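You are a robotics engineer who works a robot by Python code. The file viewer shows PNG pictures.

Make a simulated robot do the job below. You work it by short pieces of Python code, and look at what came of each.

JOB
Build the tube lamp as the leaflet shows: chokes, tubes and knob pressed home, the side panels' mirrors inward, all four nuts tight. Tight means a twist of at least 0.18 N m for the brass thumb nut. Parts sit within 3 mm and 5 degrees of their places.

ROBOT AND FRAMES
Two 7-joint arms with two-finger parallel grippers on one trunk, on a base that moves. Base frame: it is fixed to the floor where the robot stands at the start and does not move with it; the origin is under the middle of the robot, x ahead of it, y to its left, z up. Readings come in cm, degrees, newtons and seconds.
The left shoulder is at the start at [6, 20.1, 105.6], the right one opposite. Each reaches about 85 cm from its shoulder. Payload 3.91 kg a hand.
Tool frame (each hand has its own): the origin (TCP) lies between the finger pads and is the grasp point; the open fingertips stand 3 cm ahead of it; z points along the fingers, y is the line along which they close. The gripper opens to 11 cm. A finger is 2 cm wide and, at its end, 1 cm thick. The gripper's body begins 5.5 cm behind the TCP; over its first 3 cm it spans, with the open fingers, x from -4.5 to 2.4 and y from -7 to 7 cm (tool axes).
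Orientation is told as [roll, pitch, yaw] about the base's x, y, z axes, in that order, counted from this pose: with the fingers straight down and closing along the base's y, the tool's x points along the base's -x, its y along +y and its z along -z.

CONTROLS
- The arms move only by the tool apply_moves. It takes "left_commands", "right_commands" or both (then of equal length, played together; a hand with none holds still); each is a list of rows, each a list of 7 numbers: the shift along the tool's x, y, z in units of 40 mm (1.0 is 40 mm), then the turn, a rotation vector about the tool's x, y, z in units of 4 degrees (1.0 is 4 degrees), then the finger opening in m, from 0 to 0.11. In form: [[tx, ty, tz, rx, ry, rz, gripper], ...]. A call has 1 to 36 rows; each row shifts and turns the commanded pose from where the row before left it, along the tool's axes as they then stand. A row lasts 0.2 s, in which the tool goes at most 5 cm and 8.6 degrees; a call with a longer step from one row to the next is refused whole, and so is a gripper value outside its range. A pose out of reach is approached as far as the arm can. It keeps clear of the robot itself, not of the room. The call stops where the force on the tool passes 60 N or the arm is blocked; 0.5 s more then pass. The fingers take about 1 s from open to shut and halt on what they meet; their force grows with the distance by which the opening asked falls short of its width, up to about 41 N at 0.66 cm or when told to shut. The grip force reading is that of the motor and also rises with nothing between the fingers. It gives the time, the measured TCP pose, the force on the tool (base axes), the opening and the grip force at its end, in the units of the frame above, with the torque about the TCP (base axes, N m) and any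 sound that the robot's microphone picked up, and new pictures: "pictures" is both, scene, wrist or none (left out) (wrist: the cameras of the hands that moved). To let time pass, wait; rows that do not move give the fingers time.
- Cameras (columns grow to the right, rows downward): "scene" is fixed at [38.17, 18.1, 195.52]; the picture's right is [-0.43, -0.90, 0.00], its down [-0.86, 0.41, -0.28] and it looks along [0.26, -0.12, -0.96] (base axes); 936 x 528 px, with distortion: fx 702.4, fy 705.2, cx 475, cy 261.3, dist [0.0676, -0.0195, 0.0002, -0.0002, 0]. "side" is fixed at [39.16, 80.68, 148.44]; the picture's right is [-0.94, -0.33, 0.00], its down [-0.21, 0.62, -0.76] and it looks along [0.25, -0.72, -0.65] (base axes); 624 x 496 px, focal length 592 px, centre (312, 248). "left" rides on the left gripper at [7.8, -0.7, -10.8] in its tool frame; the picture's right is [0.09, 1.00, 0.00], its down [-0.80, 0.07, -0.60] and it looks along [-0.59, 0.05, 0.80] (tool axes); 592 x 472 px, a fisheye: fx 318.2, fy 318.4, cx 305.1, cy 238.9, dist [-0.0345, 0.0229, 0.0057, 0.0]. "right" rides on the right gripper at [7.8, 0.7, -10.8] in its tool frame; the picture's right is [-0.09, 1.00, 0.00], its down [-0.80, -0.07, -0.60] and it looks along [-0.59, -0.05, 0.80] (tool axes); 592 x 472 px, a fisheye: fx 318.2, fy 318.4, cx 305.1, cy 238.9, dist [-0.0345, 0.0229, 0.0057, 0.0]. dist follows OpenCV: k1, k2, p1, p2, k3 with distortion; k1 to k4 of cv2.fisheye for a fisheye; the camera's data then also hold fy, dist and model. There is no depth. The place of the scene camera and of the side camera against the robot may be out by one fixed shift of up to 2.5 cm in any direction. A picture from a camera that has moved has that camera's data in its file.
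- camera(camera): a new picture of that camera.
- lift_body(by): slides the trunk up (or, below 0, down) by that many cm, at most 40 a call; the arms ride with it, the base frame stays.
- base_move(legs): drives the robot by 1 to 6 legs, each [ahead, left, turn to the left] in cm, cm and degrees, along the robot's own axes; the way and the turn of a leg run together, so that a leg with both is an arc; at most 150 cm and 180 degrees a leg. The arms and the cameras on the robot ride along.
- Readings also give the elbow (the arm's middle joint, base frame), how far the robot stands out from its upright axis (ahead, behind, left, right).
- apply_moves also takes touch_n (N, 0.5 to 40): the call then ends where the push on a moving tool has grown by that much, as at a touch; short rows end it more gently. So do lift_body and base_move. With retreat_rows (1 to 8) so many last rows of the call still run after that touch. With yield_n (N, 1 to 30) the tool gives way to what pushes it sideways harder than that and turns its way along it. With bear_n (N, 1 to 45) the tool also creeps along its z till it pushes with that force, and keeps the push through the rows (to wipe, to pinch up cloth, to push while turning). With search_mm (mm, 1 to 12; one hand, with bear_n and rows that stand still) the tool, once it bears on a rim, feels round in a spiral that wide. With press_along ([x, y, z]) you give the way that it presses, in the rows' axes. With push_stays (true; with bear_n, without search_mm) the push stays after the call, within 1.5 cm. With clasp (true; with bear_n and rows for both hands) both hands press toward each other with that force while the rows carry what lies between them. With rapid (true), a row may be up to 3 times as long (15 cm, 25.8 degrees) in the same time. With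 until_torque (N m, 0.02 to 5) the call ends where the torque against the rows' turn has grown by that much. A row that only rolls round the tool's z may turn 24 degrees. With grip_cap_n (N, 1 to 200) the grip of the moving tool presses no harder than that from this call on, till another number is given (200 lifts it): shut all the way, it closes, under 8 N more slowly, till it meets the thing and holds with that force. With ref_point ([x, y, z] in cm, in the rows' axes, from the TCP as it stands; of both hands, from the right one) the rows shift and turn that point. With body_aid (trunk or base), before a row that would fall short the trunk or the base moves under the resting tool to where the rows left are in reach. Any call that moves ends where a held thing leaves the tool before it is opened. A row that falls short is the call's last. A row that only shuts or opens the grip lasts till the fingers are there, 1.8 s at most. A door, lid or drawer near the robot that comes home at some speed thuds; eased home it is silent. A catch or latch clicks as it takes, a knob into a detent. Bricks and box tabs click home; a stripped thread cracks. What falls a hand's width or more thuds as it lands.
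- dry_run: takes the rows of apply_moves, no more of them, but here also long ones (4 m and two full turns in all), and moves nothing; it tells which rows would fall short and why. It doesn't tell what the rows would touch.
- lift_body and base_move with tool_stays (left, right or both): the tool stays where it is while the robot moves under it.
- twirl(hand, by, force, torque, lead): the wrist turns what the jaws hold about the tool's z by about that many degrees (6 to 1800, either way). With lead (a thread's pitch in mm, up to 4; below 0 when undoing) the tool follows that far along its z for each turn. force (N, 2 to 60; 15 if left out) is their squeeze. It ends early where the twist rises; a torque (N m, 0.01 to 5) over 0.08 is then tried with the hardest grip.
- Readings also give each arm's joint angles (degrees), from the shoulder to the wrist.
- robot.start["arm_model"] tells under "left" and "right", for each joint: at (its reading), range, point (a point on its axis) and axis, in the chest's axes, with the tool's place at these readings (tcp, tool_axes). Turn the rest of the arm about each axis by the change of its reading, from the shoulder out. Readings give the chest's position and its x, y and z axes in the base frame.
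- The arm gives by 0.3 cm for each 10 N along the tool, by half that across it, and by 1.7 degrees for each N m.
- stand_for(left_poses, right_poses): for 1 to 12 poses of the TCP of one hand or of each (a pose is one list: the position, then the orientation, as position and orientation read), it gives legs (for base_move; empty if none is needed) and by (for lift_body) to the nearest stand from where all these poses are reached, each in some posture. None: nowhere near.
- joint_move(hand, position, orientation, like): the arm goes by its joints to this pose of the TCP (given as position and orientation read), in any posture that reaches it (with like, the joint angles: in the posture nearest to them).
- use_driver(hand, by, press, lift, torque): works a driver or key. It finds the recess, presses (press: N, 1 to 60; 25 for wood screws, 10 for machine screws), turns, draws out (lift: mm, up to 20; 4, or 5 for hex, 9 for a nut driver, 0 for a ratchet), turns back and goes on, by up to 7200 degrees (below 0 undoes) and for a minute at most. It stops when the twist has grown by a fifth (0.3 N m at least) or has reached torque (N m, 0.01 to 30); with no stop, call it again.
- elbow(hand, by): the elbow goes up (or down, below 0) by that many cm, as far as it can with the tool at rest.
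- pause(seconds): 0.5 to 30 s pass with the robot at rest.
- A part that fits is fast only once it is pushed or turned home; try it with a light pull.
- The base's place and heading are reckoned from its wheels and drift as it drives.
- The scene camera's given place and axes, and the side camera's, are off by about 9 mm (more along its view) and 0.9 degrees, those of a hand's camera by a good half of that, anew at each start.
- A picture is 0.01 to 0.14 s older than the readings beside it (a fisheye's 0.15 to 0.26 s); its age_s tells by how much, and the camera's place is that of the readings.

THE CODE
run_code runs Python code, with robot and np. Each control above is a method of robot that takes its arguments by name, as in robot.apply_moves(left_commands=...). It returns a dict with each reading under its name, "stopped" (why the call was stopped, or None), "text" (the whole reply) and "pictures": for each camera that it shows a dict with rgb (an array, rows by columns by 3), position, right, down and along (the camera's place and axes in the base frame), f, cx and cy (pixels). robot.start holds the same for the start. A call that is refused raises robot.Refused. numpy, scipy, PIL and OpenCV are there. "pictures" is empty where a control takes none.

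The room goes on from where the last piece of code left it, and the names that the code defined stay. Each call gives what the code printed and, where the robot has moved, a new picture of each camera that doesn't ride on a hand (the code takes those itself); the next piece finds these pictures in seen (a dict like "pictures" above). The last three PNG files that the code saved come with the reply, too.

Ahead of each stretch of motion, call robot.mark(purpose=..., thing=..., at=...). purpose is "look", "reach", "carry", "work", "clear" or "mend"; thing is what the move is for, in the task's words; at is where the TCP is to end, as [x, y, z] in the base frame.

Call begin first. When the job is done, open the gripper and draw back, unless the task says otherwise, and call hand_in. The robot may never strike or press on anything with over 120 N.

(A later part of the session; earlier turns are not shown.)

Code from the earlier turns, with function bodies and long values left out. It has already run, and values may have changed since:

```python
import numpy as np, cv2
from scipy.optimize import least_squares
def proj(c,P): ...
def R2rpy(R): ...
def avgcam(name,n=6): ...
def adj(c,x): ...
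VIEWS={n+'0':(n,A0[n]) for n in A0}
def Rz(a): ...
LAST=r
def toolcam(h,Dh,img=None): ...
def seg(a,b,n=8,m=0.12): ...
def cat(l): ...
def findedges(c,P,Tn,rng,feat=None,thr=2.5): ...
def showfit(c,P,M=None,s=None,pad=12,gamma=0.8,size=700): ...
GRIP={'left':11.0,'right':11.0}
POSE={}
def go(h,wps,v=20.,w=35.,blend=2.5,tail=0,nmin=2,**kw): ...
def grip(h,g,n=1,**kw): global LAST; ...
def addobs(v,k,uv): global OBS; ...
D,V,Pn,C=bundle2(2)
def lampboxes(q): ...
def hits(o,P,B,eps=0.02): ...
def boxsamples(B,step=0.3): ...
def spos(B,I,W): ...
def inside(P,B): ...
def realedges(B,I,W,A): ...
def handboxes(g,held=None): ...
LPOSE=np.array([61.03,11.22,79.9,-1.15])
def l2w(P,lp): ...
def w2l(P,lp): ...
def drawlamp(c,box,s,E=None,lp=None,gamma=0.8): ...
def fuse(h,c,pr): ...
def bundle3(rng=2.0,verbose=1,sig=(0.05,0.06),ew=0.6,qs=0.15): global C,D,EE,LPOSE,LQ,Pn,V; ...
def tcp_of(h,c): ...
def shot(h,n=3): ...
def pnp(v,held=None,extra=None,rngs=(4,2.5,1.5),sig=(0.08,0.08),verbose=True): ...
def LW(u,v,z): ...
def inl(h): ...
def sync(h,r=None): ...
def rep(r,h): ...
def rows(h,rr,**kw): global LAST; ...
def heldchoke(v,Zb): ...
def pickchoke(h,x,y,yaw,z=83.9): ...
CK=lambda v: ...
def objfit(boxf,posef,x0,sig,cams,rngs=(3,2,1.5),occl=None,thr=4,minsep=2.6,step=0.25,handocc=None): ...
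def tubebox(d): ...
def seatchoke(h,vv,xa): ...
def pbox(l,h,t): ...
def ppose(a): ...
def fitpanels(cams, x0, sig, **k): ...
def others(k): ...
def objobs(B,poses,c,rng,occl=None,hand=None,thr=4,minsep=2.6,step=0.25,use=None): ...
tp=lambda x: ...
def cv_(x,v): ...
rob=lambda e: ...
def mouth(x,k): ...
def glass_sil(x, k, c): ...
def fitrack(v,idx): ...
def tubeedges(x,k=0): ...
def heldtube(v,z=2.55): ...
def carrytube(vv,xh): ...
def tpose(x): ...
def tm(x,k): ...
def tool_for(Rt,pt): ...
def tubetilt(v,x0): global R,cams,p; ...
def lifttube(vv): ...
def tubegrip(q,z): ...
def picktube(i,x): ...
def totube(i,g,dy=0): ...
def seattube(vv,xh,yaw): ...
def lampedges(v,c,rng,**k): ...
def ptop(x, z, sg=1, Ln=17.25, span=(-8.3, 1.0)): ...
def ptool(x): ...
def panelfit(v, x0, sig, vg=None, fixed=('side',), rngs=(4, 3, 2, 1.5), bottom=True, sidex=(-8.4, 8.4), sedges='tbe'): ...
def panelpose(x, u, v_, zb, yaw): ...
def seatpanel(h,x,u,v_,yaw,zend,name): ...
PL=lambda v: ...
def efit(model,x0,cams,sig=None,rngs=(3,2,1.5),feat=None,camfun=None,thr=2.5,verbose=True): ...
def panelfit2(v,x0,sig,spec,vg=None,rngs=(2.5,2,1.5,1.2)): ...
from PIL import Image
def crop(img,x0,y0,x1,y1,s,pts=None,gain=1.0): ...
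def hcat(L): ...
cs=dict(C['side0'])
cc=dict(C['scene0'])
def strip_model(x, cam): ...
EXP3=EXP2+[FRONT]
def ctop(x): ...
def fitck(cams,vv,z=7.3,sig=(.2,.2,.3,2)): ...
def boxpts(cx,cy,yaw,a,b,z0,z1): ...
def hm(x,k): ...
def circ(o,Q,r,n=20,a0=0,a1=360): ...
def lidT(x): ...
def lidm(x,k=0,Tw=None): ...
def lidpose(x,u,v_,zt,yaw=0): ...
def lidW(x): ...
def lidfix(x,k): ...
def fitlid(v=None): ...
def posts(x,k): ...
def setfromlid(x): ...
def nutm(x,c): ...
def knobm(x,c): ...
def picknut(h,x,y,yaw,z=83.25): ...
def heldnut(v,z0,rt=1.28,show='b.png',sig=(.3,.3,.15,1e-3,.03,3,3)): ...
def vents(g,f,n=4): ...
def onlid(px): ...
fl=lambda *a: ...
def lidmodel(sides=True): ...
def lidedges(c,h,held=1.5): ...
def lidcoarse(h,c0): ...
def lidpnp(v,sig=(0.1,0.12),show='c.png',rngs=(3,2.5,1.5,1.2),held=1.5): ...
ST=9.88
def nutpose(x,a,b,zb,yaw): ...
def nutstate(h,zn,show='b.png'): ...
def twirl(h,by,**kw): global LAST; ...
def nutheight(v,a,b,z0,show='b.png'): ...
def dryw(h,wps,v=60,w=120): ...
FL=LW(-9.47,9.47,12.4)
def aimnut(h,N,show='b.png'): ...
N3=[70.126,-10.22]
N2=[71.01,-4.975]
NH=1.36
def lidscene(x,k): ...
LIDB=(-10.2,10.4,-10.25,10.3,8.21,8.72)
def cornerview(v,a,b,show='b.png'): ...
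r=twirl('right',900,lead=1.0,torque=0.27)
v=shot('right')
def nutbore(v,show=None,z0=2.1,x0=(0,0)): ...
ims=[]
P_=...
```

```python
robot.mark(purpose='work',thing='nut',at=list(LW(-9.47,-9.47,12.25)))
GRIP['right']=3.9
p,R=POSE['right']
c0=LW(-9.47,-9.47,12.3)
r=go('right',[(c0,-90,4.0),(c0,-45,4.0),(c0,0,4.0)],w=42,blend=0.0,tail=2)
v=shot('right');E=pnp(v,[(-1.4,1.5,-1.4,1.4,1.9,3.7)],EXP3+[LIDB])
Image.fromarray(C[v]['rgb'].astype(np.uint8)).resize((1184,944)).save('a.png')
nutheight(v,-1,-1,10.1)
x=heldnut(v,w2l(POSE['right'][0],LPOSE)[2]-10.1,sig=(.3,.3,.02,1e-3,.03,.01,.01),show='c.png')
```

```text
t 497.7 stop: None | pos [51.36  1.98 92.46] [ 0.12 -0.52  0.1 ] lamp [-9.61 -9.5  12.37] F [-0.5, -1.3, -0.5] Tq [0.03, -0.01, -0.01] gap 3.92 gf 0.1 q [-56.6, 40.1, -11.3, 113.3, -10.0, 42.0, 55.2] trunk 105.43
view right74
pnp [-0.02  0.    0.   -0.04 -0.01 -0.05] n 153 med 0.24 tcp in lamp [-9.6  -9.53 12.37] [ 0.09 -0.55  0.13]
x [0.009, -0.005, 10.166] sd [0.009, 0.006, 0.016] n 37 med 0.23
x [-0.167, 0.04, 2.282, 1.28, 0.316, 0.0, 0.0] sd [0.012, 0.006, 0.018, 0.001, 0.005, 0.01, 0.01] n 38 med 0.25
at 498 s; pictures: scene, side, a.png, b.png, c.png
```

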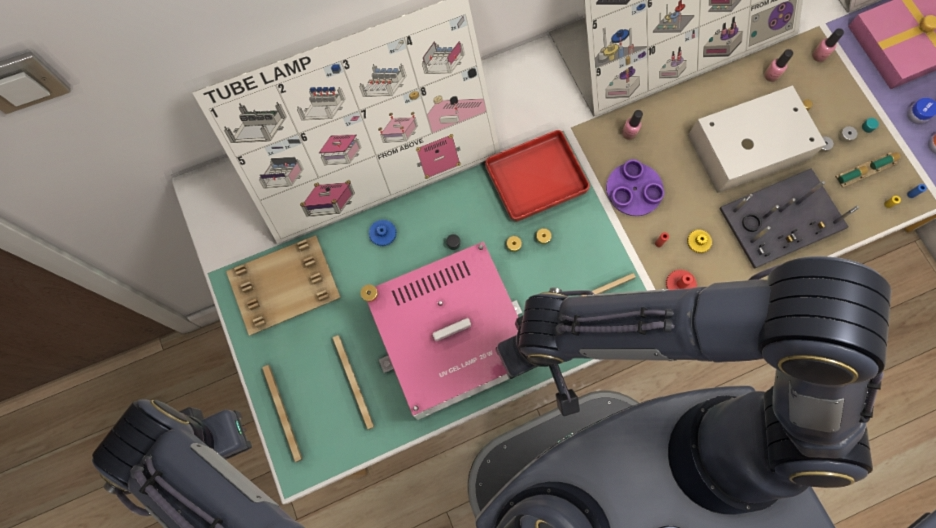

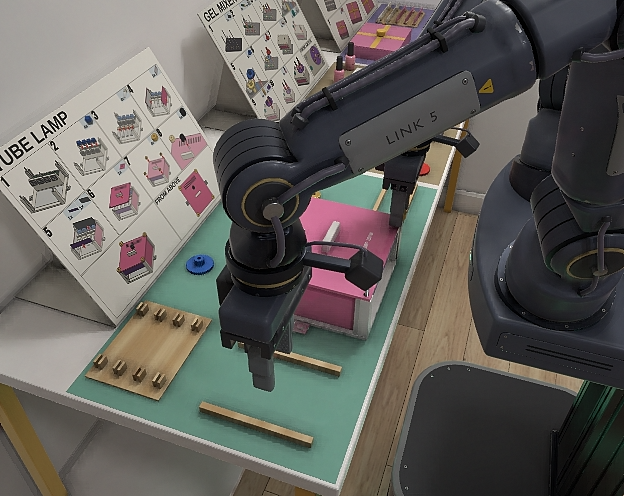

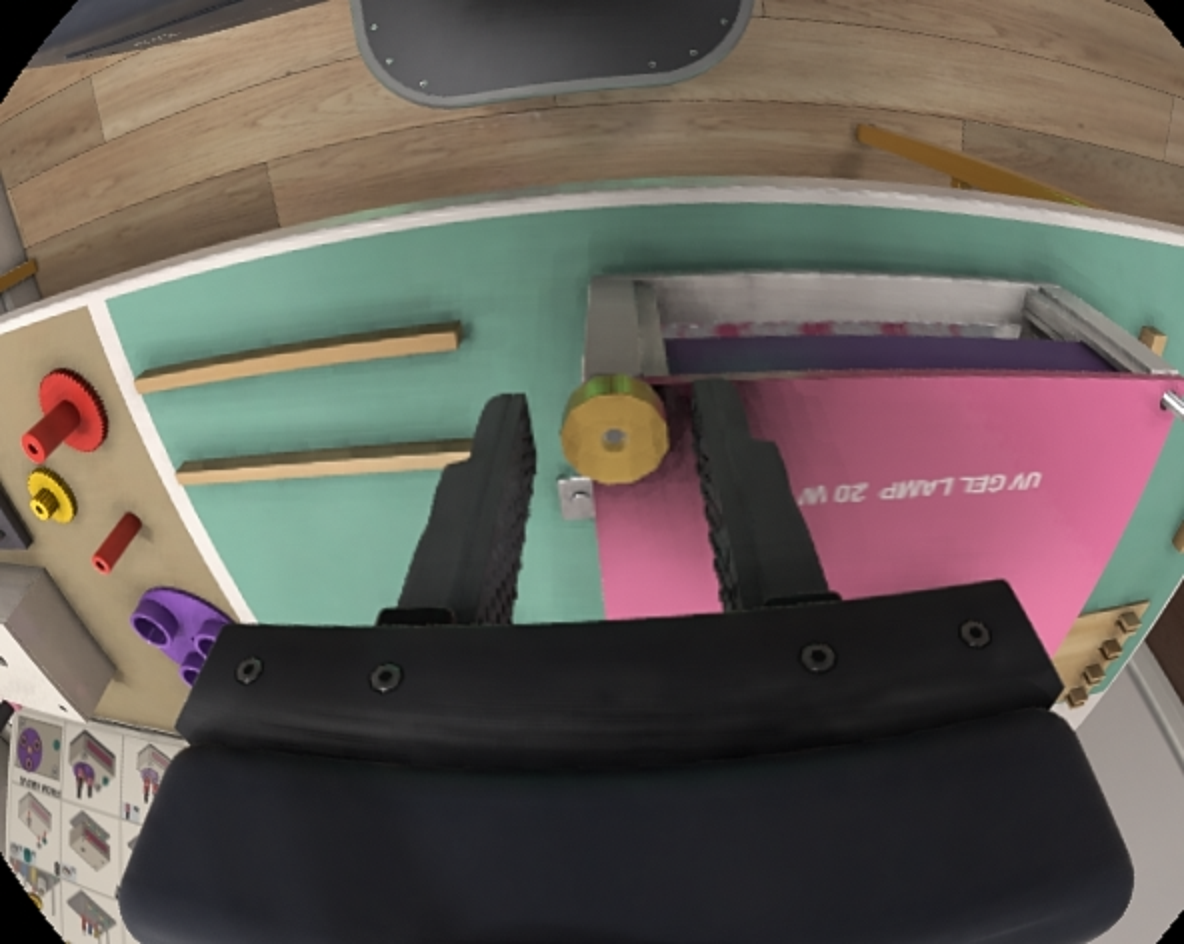

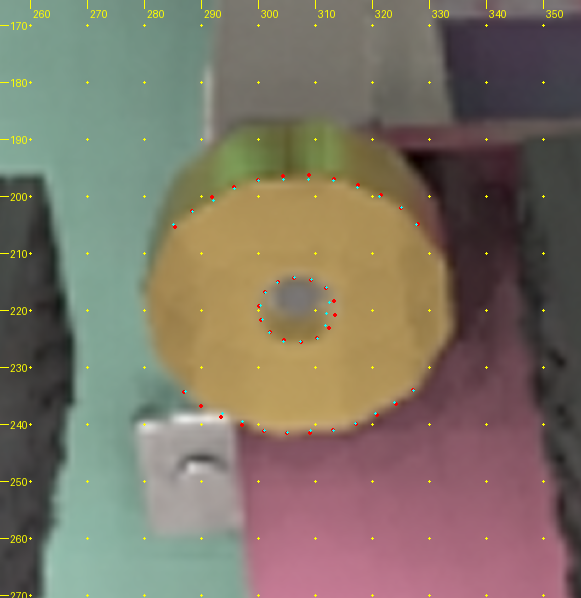

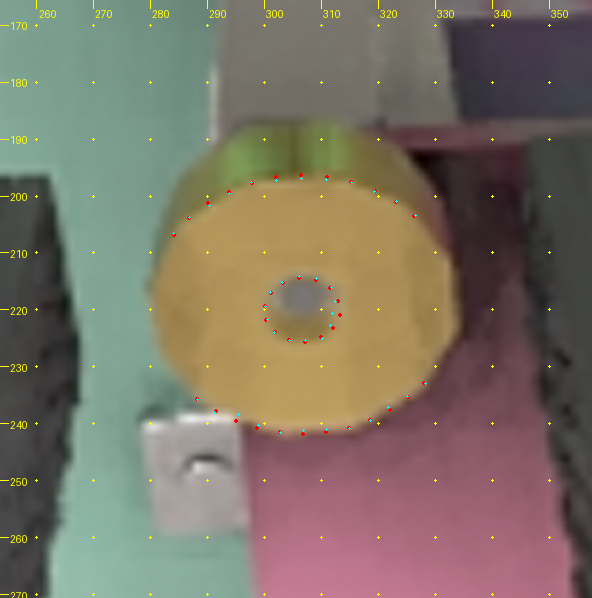

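```python
def polyphase(v,a,b,z):
    c=C[v];best=None
    def m(x,k=0):
        o=LW(a*9.47+x[0],b*9.47+x[1],z);e=[]
        for i in range(12):
            t0,t1=np.radians(x[2]+30*i-15),np.radians(x[2]+30*i+15)
            e.append(seg(o+x[3]*np.array([np.cos(t0),np.sin(t0),0]),o+x[3]*np.array([np.cos(t1),np.sin(t1),0]),4,0.1))
        return cat(e)
    for ph in(0,10,20):
        x,M=efit(m,[0,0,ph,1.3],{0:c},sig=[.1,.1,20,.05],rngs=(2,1.5,1.2),thr=2)
    return x
x=polyphase(v,-1,-1,10.16)
```

```text
x [0.013, 0.001, 1.517, 1.298] sd [0.004, 0.004, 0.74, 0.003] n 47 med 0.1
x [0.014, -0.002, 1.993, 1.3] sd [0.004, 0.004, 0.786, 0.003] n 47 med 0.16
x [0.015, -0.006, 27.459, 1.299] sd [0.004, 0.004, 0.778, 0.003] n 47 med 0.16
at 498 s; pictures: none, as the robot has not moved
```

```python
def turn(h,deg,step,**kw):
    global LAST
    n=int(round(abs(deg)/step));g=GRIP[h]/100
    r=robot.apply_moves(**{h+'_commands':[[0,0,0,0,0,np.sign(deg)*step/4,g]]*n},**kw);LAST=r;sync(h,r);rep(r,h);return r
robot.mark(purpose='work',thing='nut',at=list(LW(-9.47,-9.47,12.15)))
r=go('right',[(LW(-9.46,-9.47,12.15),0,3.2)],v=1,nmin=2)
r=grip('right',0)
r=turn('right',54,1.5,until_torque=0.25)
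```

```text
t 498.7 stop: None | pos [51.44  1.91 92.21] [ 0.2  -0.01  0.02] lamp [-9.52 -9.58 12.12] F [0.0, 0.1, 0.0] Tq [0.02, 0.01, 0.06] gap 3.25 gf 0.0 q [-55.8, 40.4, -11.0, 113.0, -9.7, 41.9, 54.5] trunk 105.43
t 499.5 stop: None | pos [51.36  1.92 92.35] [ 0.18  0.05 -0.03] lamp [-9.6  -9.57 12.26] F [-1.8, 0.7, 2.0] Tq [0.08, -0.11, 0.07] gap 2.47 gf 40.8 q [-55.8, 40.5, -10.9, 112.9, -9.6, 42.1, 54.6] trunk 105.44
t 503.6 stop: stopped in row 16 (right hand): the torque grew by the amount asked; the commanded pose is now the measured one | pos [51.37  1.95 92.29] [ -0.22   0.32 -21.85] lamp [-9.6  -9.54 12.21] F [-2.0, -1.4, 0.0] Tq [0.22, -0.15, -0.13] gap 2.27 gf 41.6 q [-60.1, 41.3, -16.5, 112.6, -4.0, 42.2, 71.5] trunk 105.43
   > stopped in row 16 (right hand): the torque grew by the amount asked; the commanded pose is now the measured one
at 504 s; pictures: scene, side
```

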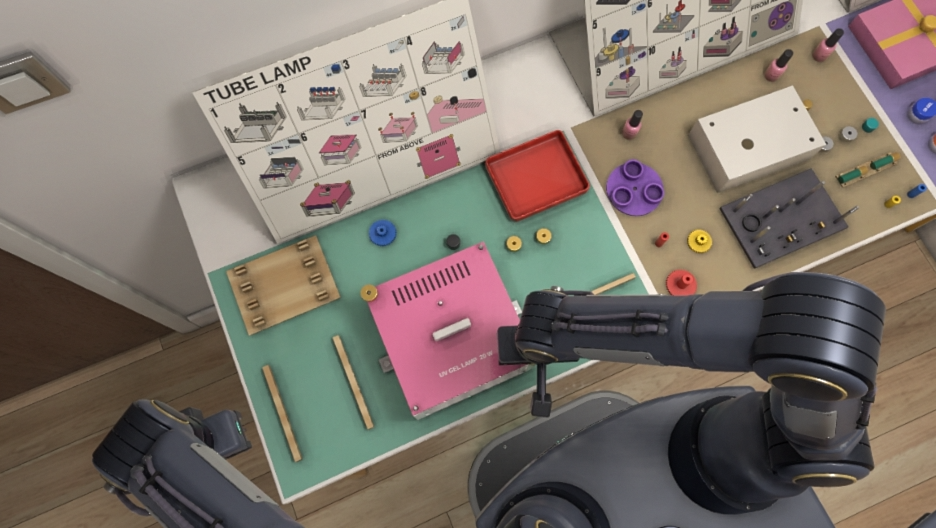

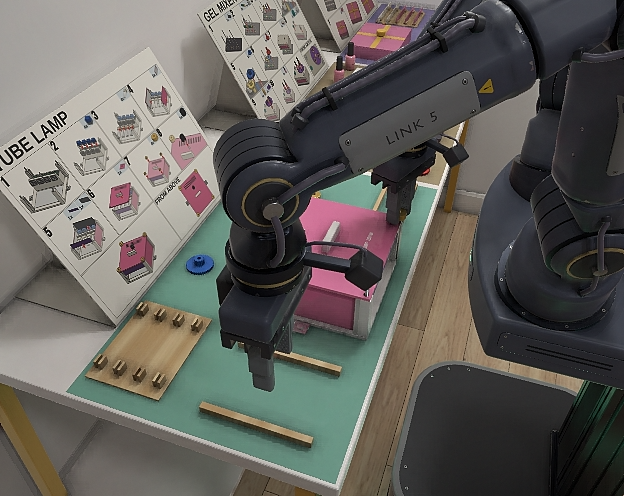

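```python
def holdturn(h,deg,n=2):
    global LAST
    g=GRIP[h]/100
    r=robot.apply_moves(**{h+'_commands':[[0,0,0,0,0,deg/n/4,g]]*n+[[0,0,0,0,0,0,g]]*2});LAST=r;sync(h,r)
    print('yaw',r[h+'_orientation'][2],'Tq',r[h+'_wrist_torque'],'F',r[h+'_ft_force'],'gap',r[h+'_finger_gap'],[l for l in r['text'].split('\n') if 'heard' in l or 'mean t' in l]);return r[h+'_wrist_torque'][2]
for i in range(5):
    t=holdturn('right',1.0)
    if t>0.24: break
```

```text
yaw -21.9 Tq [-0.18, 0.04, 0.17] F [1.5, -2.4, 0.6] gap 2.27 []
yaw -22.8 Tq [-0.2, 0.13, 0.29] F [1.7, -0.9, 0.2] gap 2.27 []
at 505 s; pictures: scene, side
```

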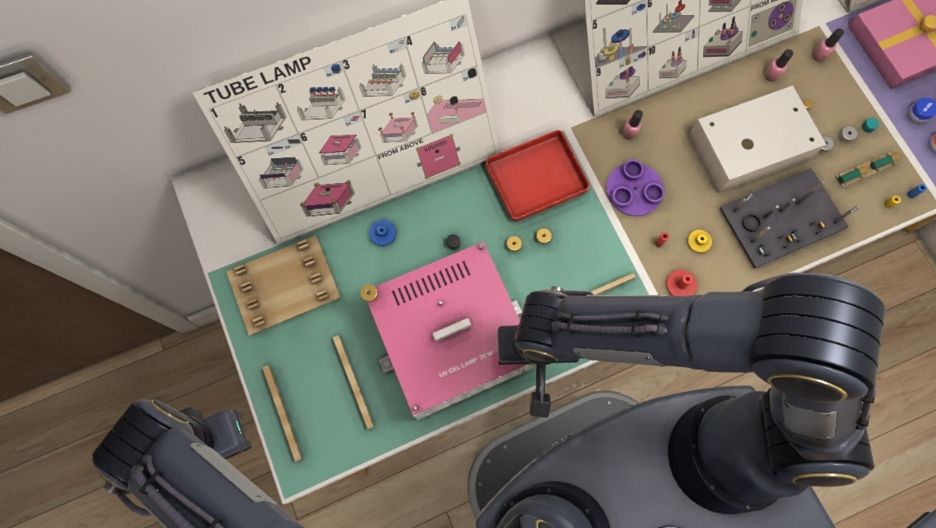

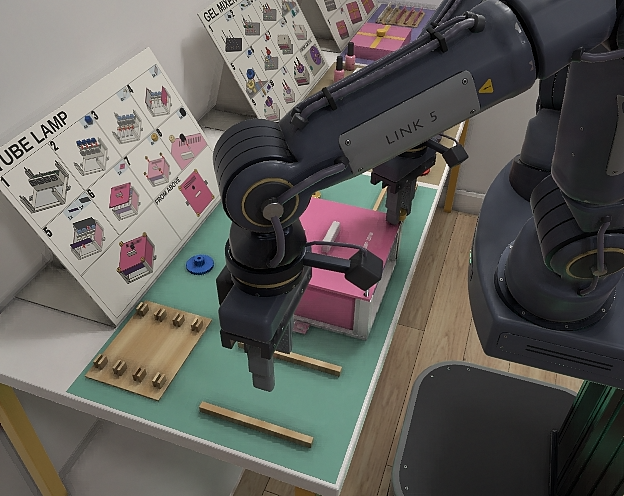

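```python
p,R=POSE['right']
robot.mark(purpose='clear',thing='nut',at=[p[0],p[1],95])
r=grip('right',3.8)
p,R=POSE['right']
robot.mark(purpose='reach',thing='nut',at=[N3[0],N3[1],83.25])
r=go('right',[(p+[0,0,3.2],R,3.8),(np.array([60,-7.5,95]),-8,3.8),(np.array([N3[0]-0.5,N3[1],91]),0,3.8),(np.array([N3[0],N3[1],88.5]),0,3.8),(np.array([N3[0],N3[1],85.6]),0,3.8)],v=16,blend=1.5,tail=2)
x=aimnut('right',N3);xa=x
cc['rgb']=avgcam('scene',6)[0]['rgb']
xx,M=efit(lidscene,[0.05,0.03,0],{'scene':cc},sig=[.3,.3,.5],rngs=(2,1.5,1.2),thr=2)
```

```text
t 506.3 stop: None | pos [51.28  2.12 92.3 ] [ -0.2    0.37 -23.39] lamp [-9.69 -9.37 12.21] F [-0.7, -0.6, -0.3] Tq [0.02, -0.02, 0.02] gap 3.81 gf 0.0 q [-60.5, 41.5, -16.9, 112.5, -3.6, 42.2, 72.7] trunk 105.43
t 509.5 stop: None | pos [ 70.22 -10.4   85.51] [ 0.01 -0.13 -0.11] lamp [  9.5  -21.51   5.42] F [-1.2, -0.7, -0.1] Tq [0.01, 0.01, -0.03] gap 3.81 gf 0.0 q [-26.1, 52.2, -14.5, 92.2, -11.5, 42.7, 25.6] trunk 105.42
view right75
x [70.176, -10.263, 81.19, 1.28, 0.332] sd [0.012, 0.005, 0.02, 0.004, 0.006] n 36 med 0.13
tcp [ 70.22 -10.4   85.51]
x [0.113, 0.032, -0.015] sd [0.006, 0.006, 0.047] n 190 med 0.07
at 510 s; pictures: scene, side, b.png
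```

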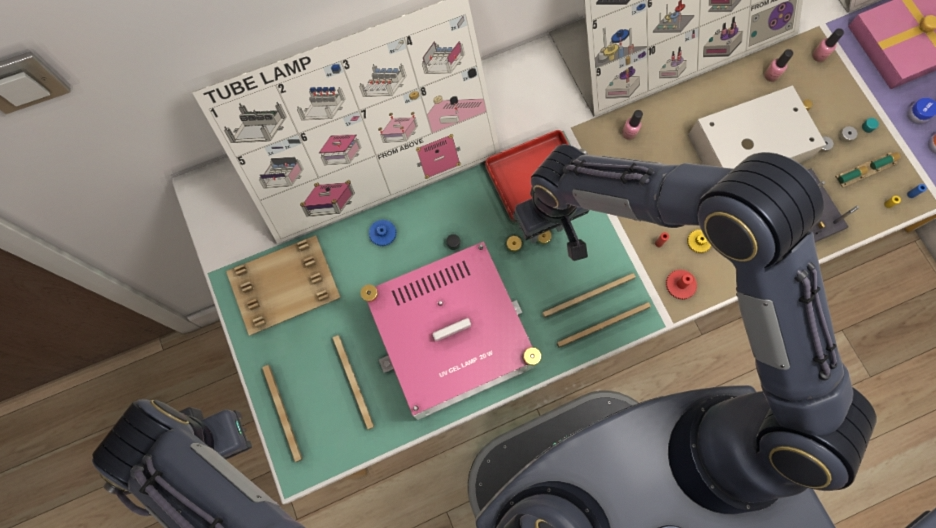

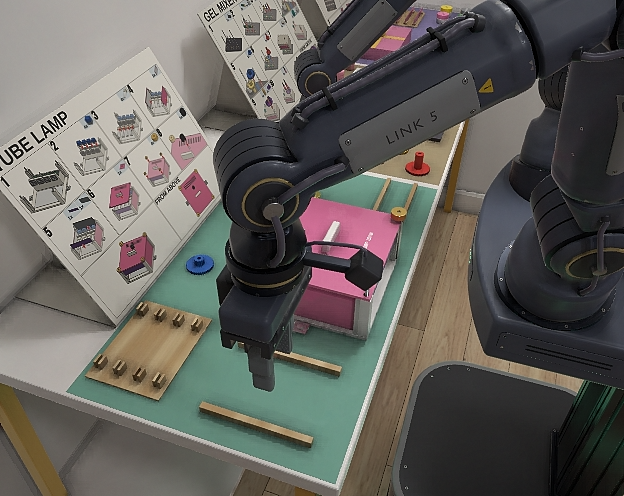

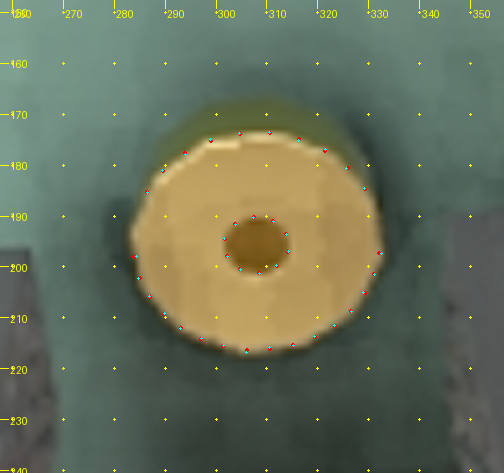

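```python
r=picknut('right',xa[0],xa[1],0,z=83.22)
v=shot('right');print(POSE['right'][0])
xr=heldnut(v,POSE['right'][0][2]-81.19,sig=(.3,.3,.06,1e-3,.03,.01,.01),show='a.png')
p,R=POSE['right'];YW=130
pe,Re,_=nutpose(xr,-1,1,ST+0.7,YW)
wps=[(p+[0,0,4],R,0),(np.array([68,-7,96]),20,0),(np.array([59,8,97]),80,0),(pe+[0.5,-1.0,1.8],Re,0),(pe,Re,0)]
print(dryw('right',[(w[0],w[1]) for w in wps]+[(FL,y) for y in(130,85,40,-5,-50)]))
```

```text
t 510.7 stop: None | pos [ 70.2  -10.17  83.25] [-0.22  0.03  0.01] lamp [  9.47 -21.29   3.16] F [-0.1, 0.0, 0.3] Tq [0.02, -0.02, -0.02] gap 3.32 gf 0.1 q [-25.5, 55.2, -14.5, 91.9, -11.6, 40.2, 25.9] trunk 105.42
t 511.5 stop: None | pos [ 70.18 -10.25  83.33] [ 0.21 -0.15 -0.06] lamp [  9.45 -21.36   3.25] F [0.3, -1.1, 1.9] Tq [-0.03, -0.03, 0.0] gap 2.43 gf 40.8 q [-25.2, 55.0, -14.3, 92.1, -11.5, 39.8, 25.7] trunk 105.43
view right76
[ 70.18255961 -10.25031947  83.33404174]
x [0.061, -0.014, 2.107, 1.28, 0.324, -0.0, -0.0] sd [0.019, 0.005, 0.031, 0.001, 0.004, 0.01, 0.01] n 38 med 0.12
every row is in reach
at 512 s; pictures: scene, side, a.png
```

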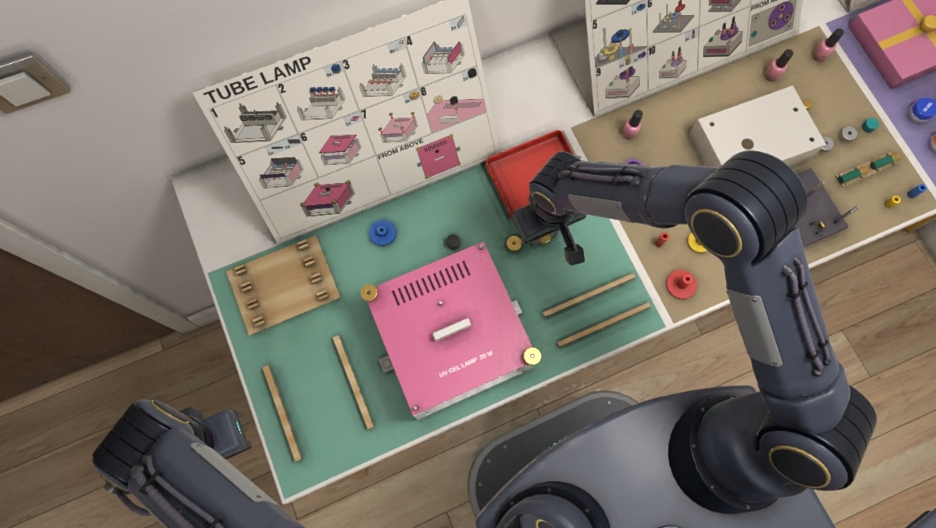

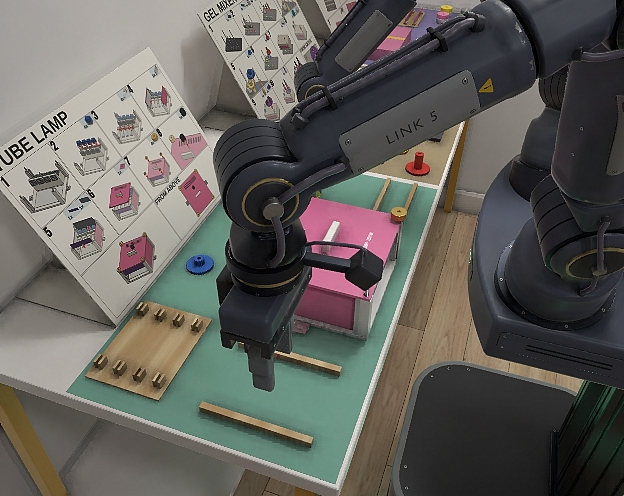

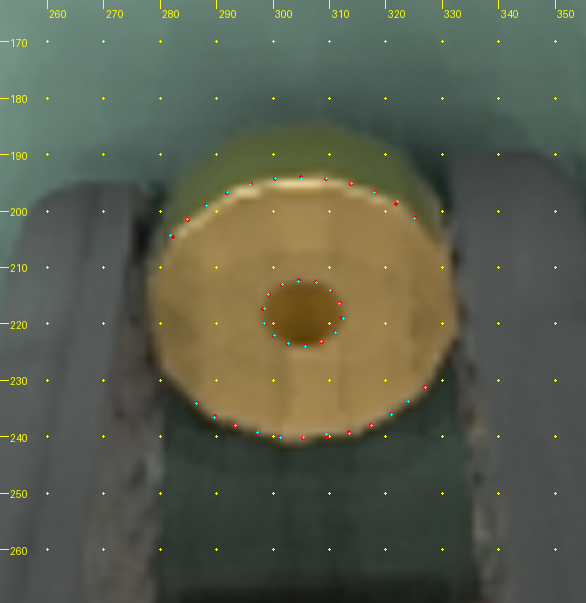

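```python
robot.mark(purpose='carry',thing='nut',at=list(pe))
r=go('right',wps,v=17,w=40,blend=1.8,tail=2)
v=shot('right')
def lidpnp2(v,held=1.5,show='c.png',rngs=(9,6,4,2.5,1.5)):
    # for corners where only the outline shows
    h,c0=VIEWS[v];PT=lidedges(adj(c0,D[h]),h,held)
    x,M=efit(lambda x,k:PT,np.zeros(6),{0:None},sig=[.2]*3+[.12]*3,rngs=rngs,camfun=lambda x,k:adj(c0,D[h]+x),thr=2)
    V[v]=x;C[v]=adj(c0,D[h]+x);POSE[h]=tcp_of(h,C[v]);print('tcp in lamp',w2l(POSE[h][0],LPOSE).round(2),R2rpy(POSE[h][1]).round(2))
    if show: showfit(C[v],PT[0],M[0],size=1100,pad=10).save(show)
lidpnp2(v)
Image.fromarray(C[v]['rgb'].astype(np.uint8)).resize((1184,944)).save('a.png')
p,R=POSE['right'];print('nut bottom',w2l(p+R@(xr[:3]+[0,0,NH]),LPOSE).round(2))
cornerview(v,-1,1)
```

```text
t 516.2 stop: None | pos [51.7  21.14 94.06] [ 2.3000e-01 -4.0000e-02  1.3015e+02] lamp [-9.64  9.65 13.97] F [-0.6, 0.1, -0.6] Tq [-0.02, -0.01, 0.0] gap 2.43 gf 40.8 q [-48.8, 63.8, 21.2, 74.6, -31.2, 66.2, -49.9] trunk 105.46
view right77
x [-0.083, -0.339, -0.036, 0.009, -0.001, 0.001] sd [0.036, 0.033, 0.199, 0.096, 0.111, 0.051] n 54 med 0.11
tcp in lamp [-9.4   9.46 13.8 ] [ 2.3000e-01 -3.0000e-02  1.3015e+02]
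nut bottom [-9.36  9.42 10.33]
at 516 s; pictures: scene, side, c.png, a.png, b.png
```

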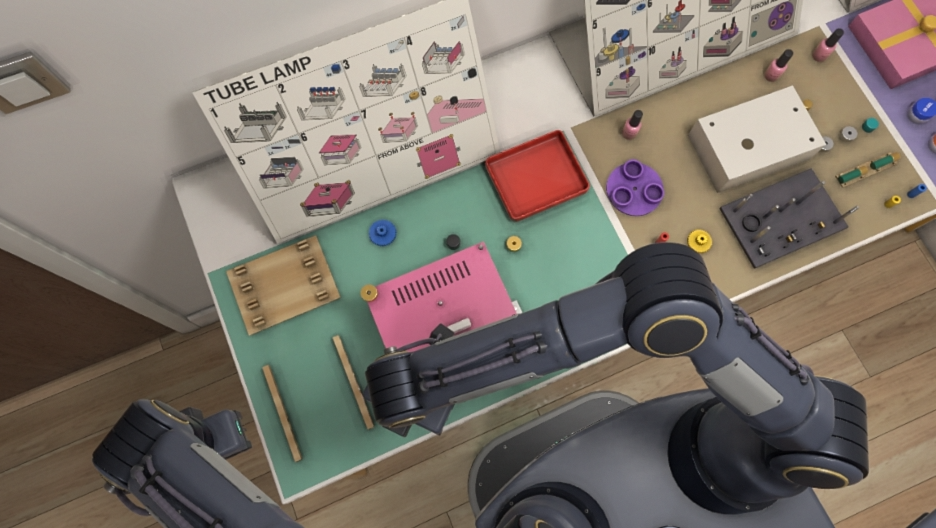

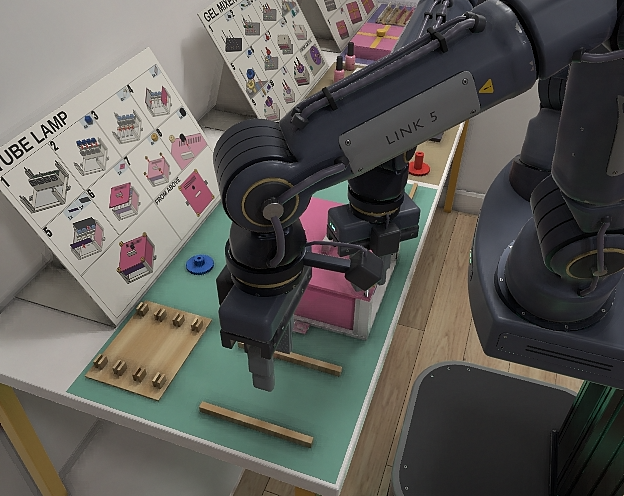

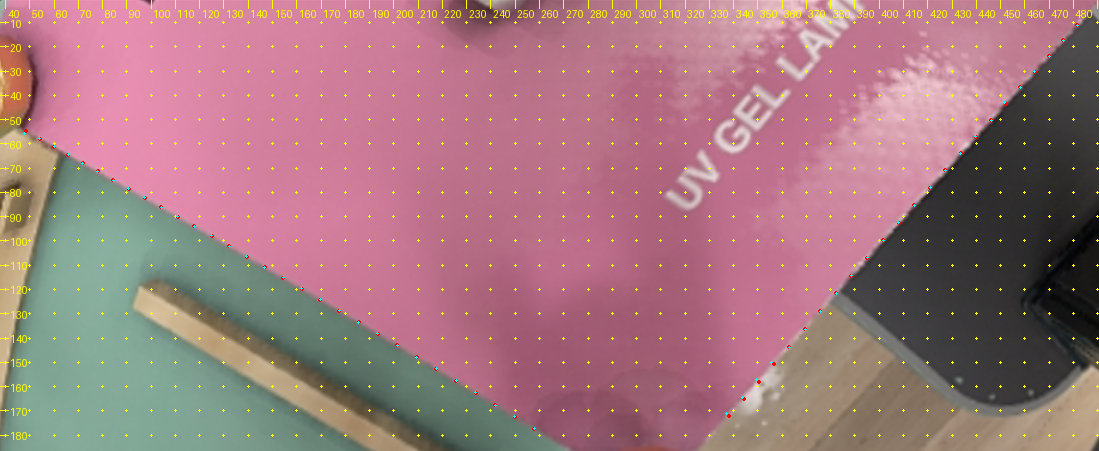

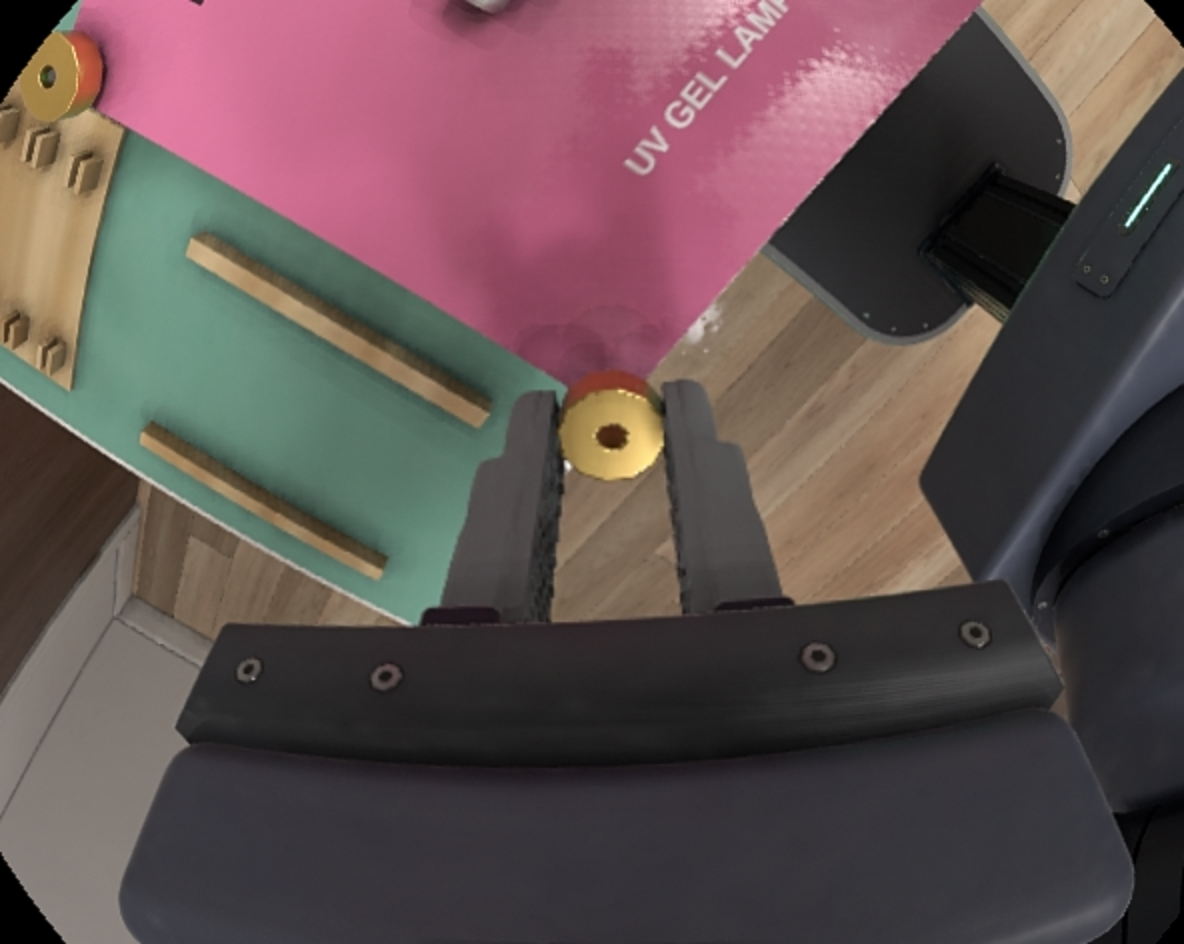

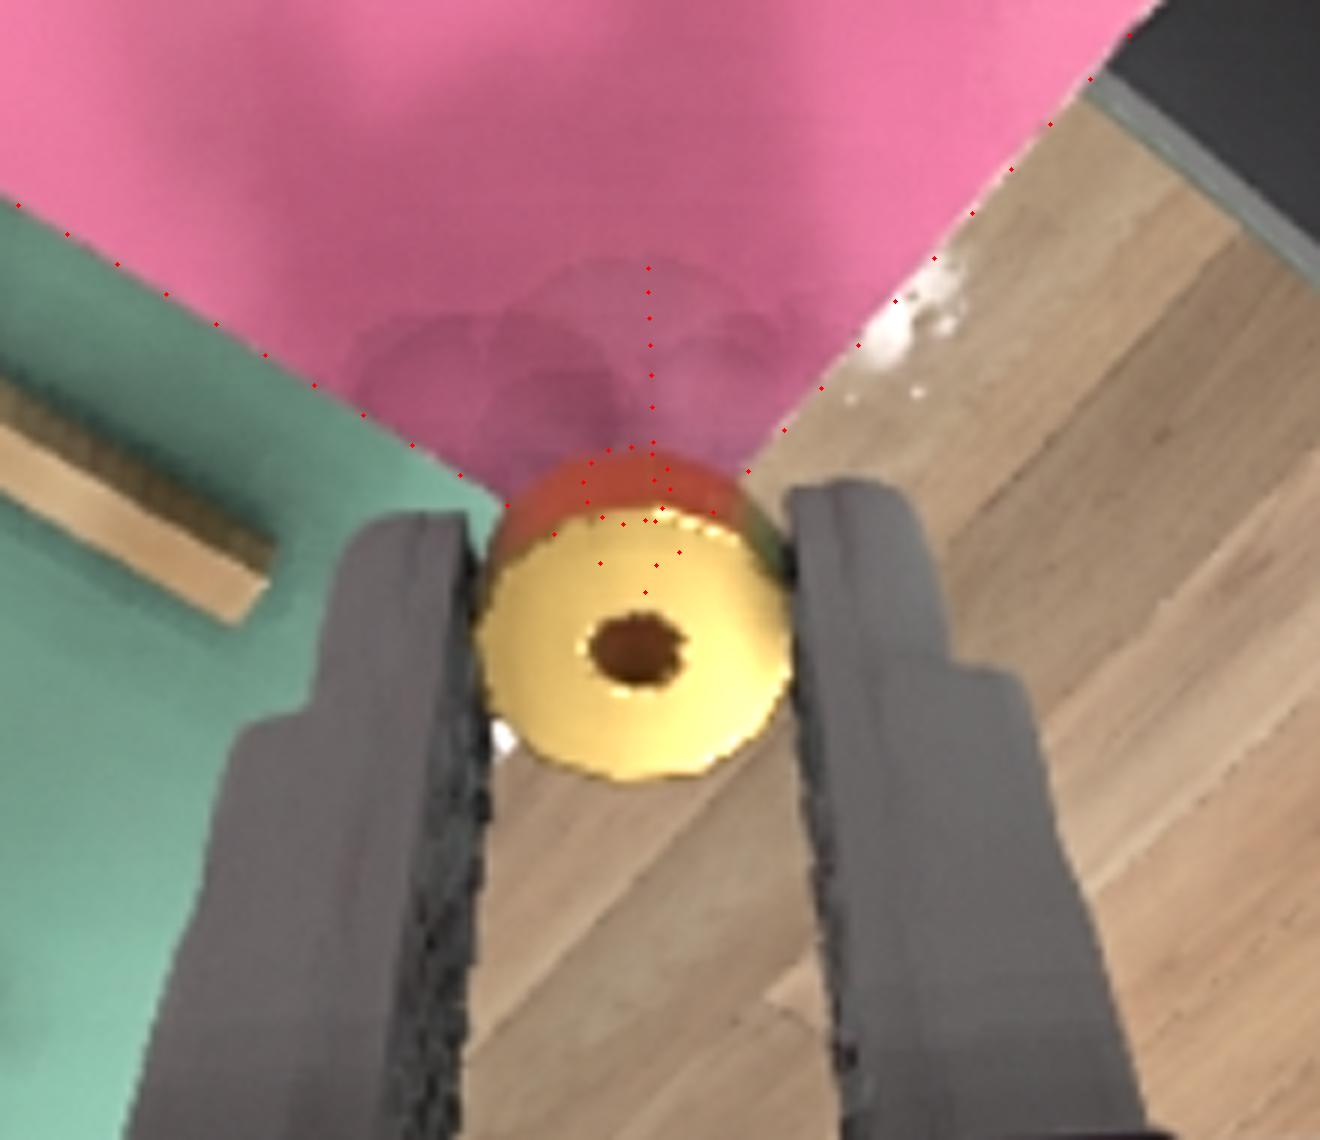

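```python
def lidpnp3(v,nuts,held=1.5,show='c.png',rngs=(9,6,4,2.5,1.5)):
    h,c0=VIEWS[v];cb=adj(c0,D[h]);e=[lidedges(cb,h,held)]
    for a,b in nuts:
        o=LW(a*9.47,b*9.47,10.11);d=cb['position']-o;az=np.degrees(np.arctan2(d[1],d[0]))
        e+=[circ(o,np.eye(3),1.277,10,az-70,az+70),circ(o,np.eye(3),1.277,8,az+110,az+250),circ(o,np.eye(3),.31,10)]
    PT=cat(e);z0=tcp_of(h,cb)[0][2];x=np.zeros(6)
    for rng in rngs:
        q,n,ok=findedges(adj(c0,D[h]+x),*PT,rng,None,2)
        f=lambda x:np.concatenate([rob(((proj(adj(c0,D[h]+x),PT[0])-q)*n).sum(1)[ok]/0.4),x/np.array([.25]*3+[.12]*3),[(tcp_of(h,adj(c0,D[h]+x))[0][2]-z0)/0.06]])
        s=least_squares(f,x);x=s.x
    V[v]=x;C[v]=adj(c0,D[h]+x);POSE[h]=tcp_of(h,C[v]);print(x.round(2),'n',ok.sum(),'tcp in lamp',w2l(POSE[h][0],LPOSE).round(2),R2rpy(POSE[h][1]).round(2))
    if show: showfit(C[v],PT[0],(q,n,ok),size=1100,pad=10).save(show)
lidpnp3(v,[(1,1)])
p,R=POSE['right'];print('nut bottom',w2l(p+R@(xr[:3]+[0,0,NH]),LPOSE).round(2))
cs['rgb']=avgcam('side',6)[0]['rgb']
pts=np.vstack([circ(p+R@(xr[:3]+[0,0,z]),np.eye(3),1.28,20)[0] for z in(0,1.0)]+[circ(LW(-9.47,9.47,9.88),np.eye(3),.2,6)[0]])
Image.fromarray(crop(cs['rgb'],345,260,395,310,14,proj(cs,pts),gain=1.4)).save('a.png')
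```

```text
[-0.07 -0.34 -0.29 -0.1  -0.06  0.02] n 79 tcp in lamp [-9.32  9.36 14.01] [  0.18  -0.14 130.1 ]
nut bottom [-9.29  9.32 10.55]
at 516 s; pictures: c.png, a.png
```

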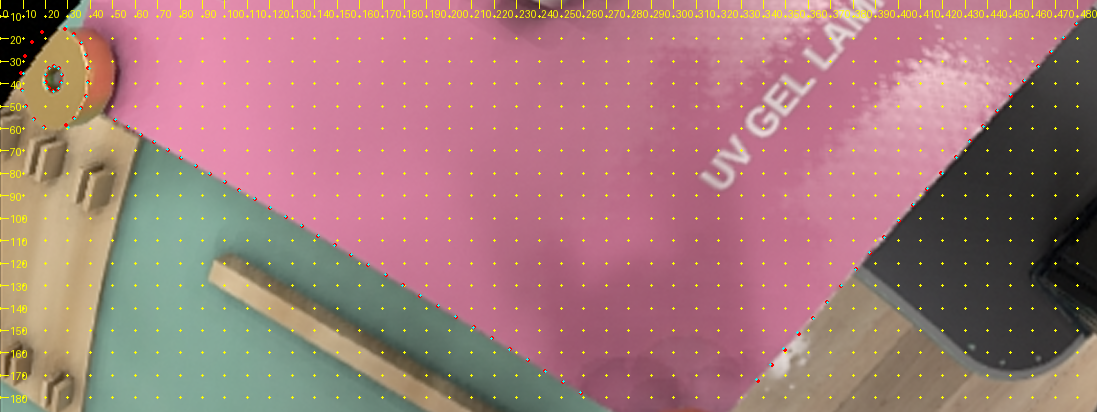

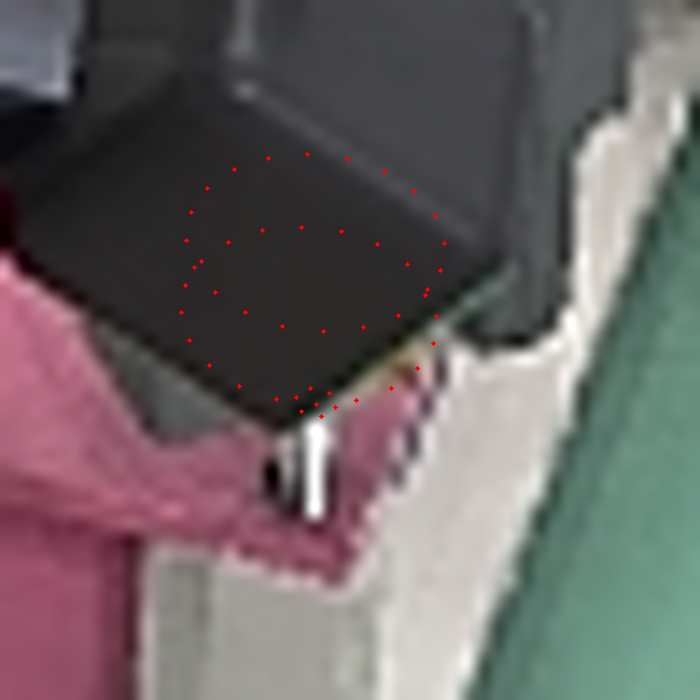

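```python
robot.mark(purpose='work',thing='nut',at=list(nutpose(xr,-1,1,9.1,YW)[0]))
r=go('right',[nutpose(xr,-1,1,ST+0.25,YW),nutpose(xr,-1,1,8.8,YW)],v=1.2,blend=0.1,touch_n=4,tail=1)
v=shot('right');lidpnp3(v,[(1,1)])
x=heldnut(v,2.1,sig=(.3,.3,.05,1e-3,.03,.01,.01))
p,R=POSE['right'];print('nut bottom',w2l(p+R@(x[:3]+[0,0,NH]),LPOSE).round(2))
```

```text
t 518.4 stop: stopped in row 8 (right hand): the force on the tool changed by as much as was asked; the commanded pose now lies on the row's line, as far along as the tool got | pos [51.54 21.25 92.73] [ 2.7000e-01 -9.0000e-02  1.3007e+02] lamp [-9.81  9.76 12.64] F [-2.5, -0.4, -0.8] Tq [0.0, 0.03, -0.02] gap 2.42 gf 40.7 q [-48.8, 65.2, 20.8, 74.9, -31.6, 64.6, -49.4] trunk 105.45
   > stopped in row 8 (right hand): the force on the tool changed by as much as was asked; the commanded pose now lies on the row's line, as far along as the tool got
view right78
[-0.11 -0.3  -0.17 -0.01  0.03 -0.  ] n 56 tcp in lamp [-9.52  9.55 12.6 ] [ 2.9000e-01 -1.0000e-01  1.3009e+02]
x [-0.036, 0.001, 2.276, 1.279, 0.354, 0.0, 0.001] sd [0.023, 0.007, 0.038, 0.001, 0.006, 0.01, 0.01] n 38 med 0.46
nut bottom [-9.57  9.57  8.96]
at 518 s; pictures: scene, side, c.png, b.png
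```

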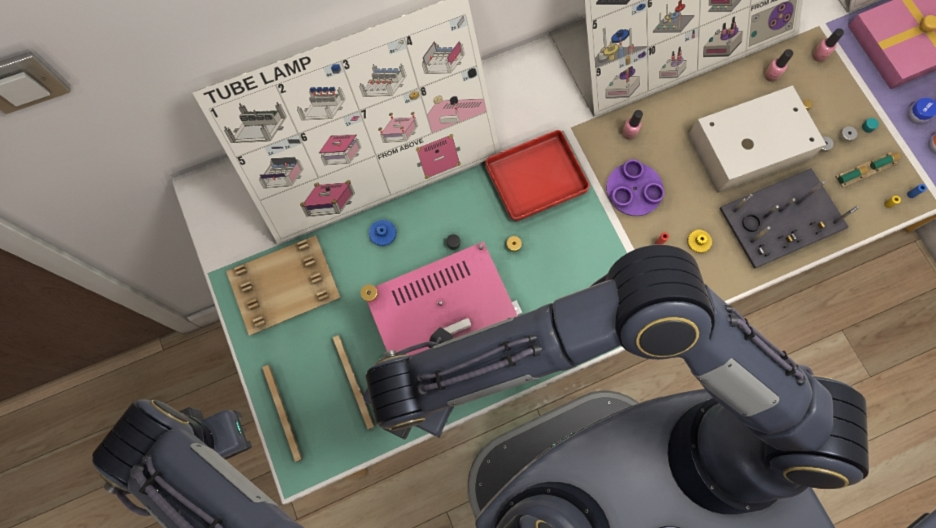

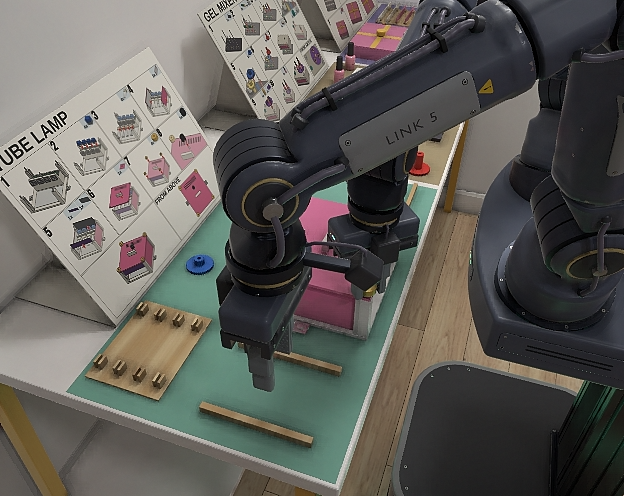

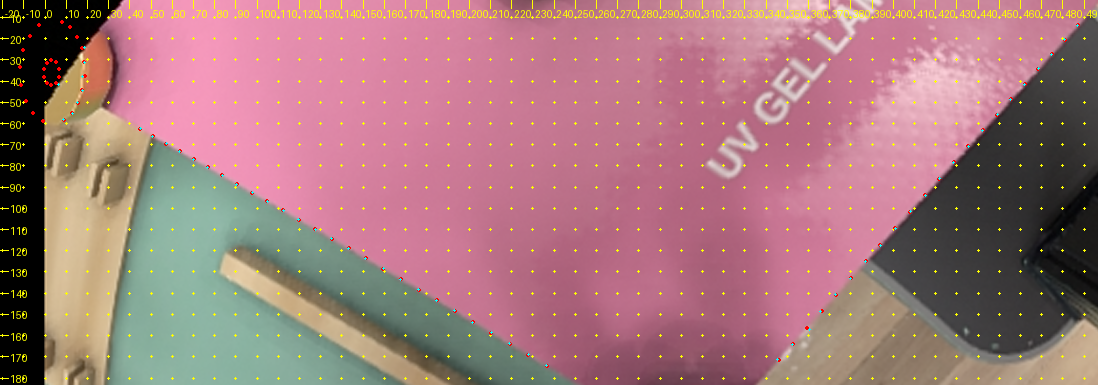

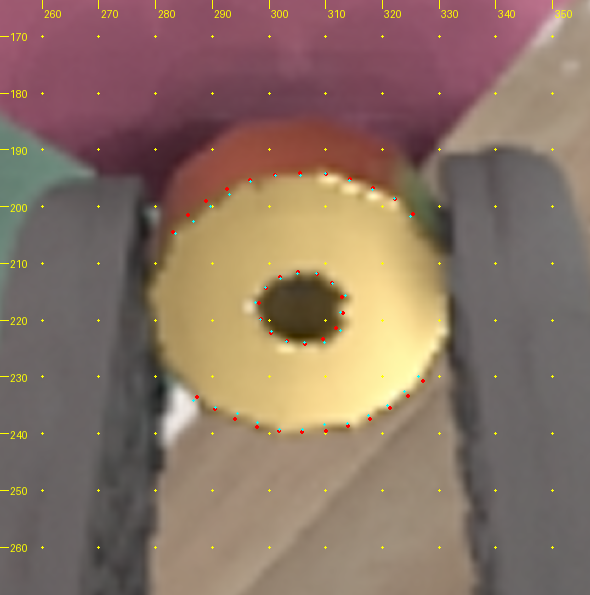

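```python
robot.mark(purpose='work',thing='nut',at=list(nutpose(xr,-1,1,8.72,YW)[0]))
r=robot.apply_moves(right_commands=[[0,0,0,0,0,0,0.031],[0.22/4,0,0.1/4,0,0,0,0.031]]);LAST=r;GRIP['right']=3.1;sync('right',r);rep(r,'right')
r=twirl('right',1800,lead=1.0,force=25,torque=0.27)
v=shot('right')
Image.fromarray(C[v]['rgb'].astype(np.uint8)).resize((1184,944)).save('a.png')
x=heldnut(v,2.1,sig=(.3,.3,.02,1e-3,.03,.01,.01))
```

```text
t 519.6 stop: None | pos [51.7  21.18 92.53] [2.0000e-02 2.2000e-01 1.3011e+02] lamp [-9.64  9.7  12.44] F [-0.1, -0.3, -0.3] Tq [0.02, 0.02, 0.04] gap 3.13 gf 0.1 q [-48.8, 65.0, 20.6, 75.4, -31.9, 64.1, -49.3] trunk 105.46
t 581.1 stop: None | pos [51.64 21.08 92.36] [  -0.73   -0.33 -120.34] lamp [-9.7   9.59 12.28] F [-0.1, -0.3, -1.0] Tq [-0.03, 0.02, 0.01] gap 3.84 gf 0.1 q [-79.3, 68.6, -33.3, 75.1, 24.8, 62.2, 165.4] trunk 105.46
   > fingers rolled: 1150.0
   > strokes: 7
view right79
x [-0.054, -0.053, 2.09, 1.28, 0.204, 0.0, -0.0] sd [0.015, 0.006, 0.019, 0.001, 0.007, 0.01, 0.01] n 29 med 0.42
at 581 s; pictures: scene, side, a.png, b.png
```

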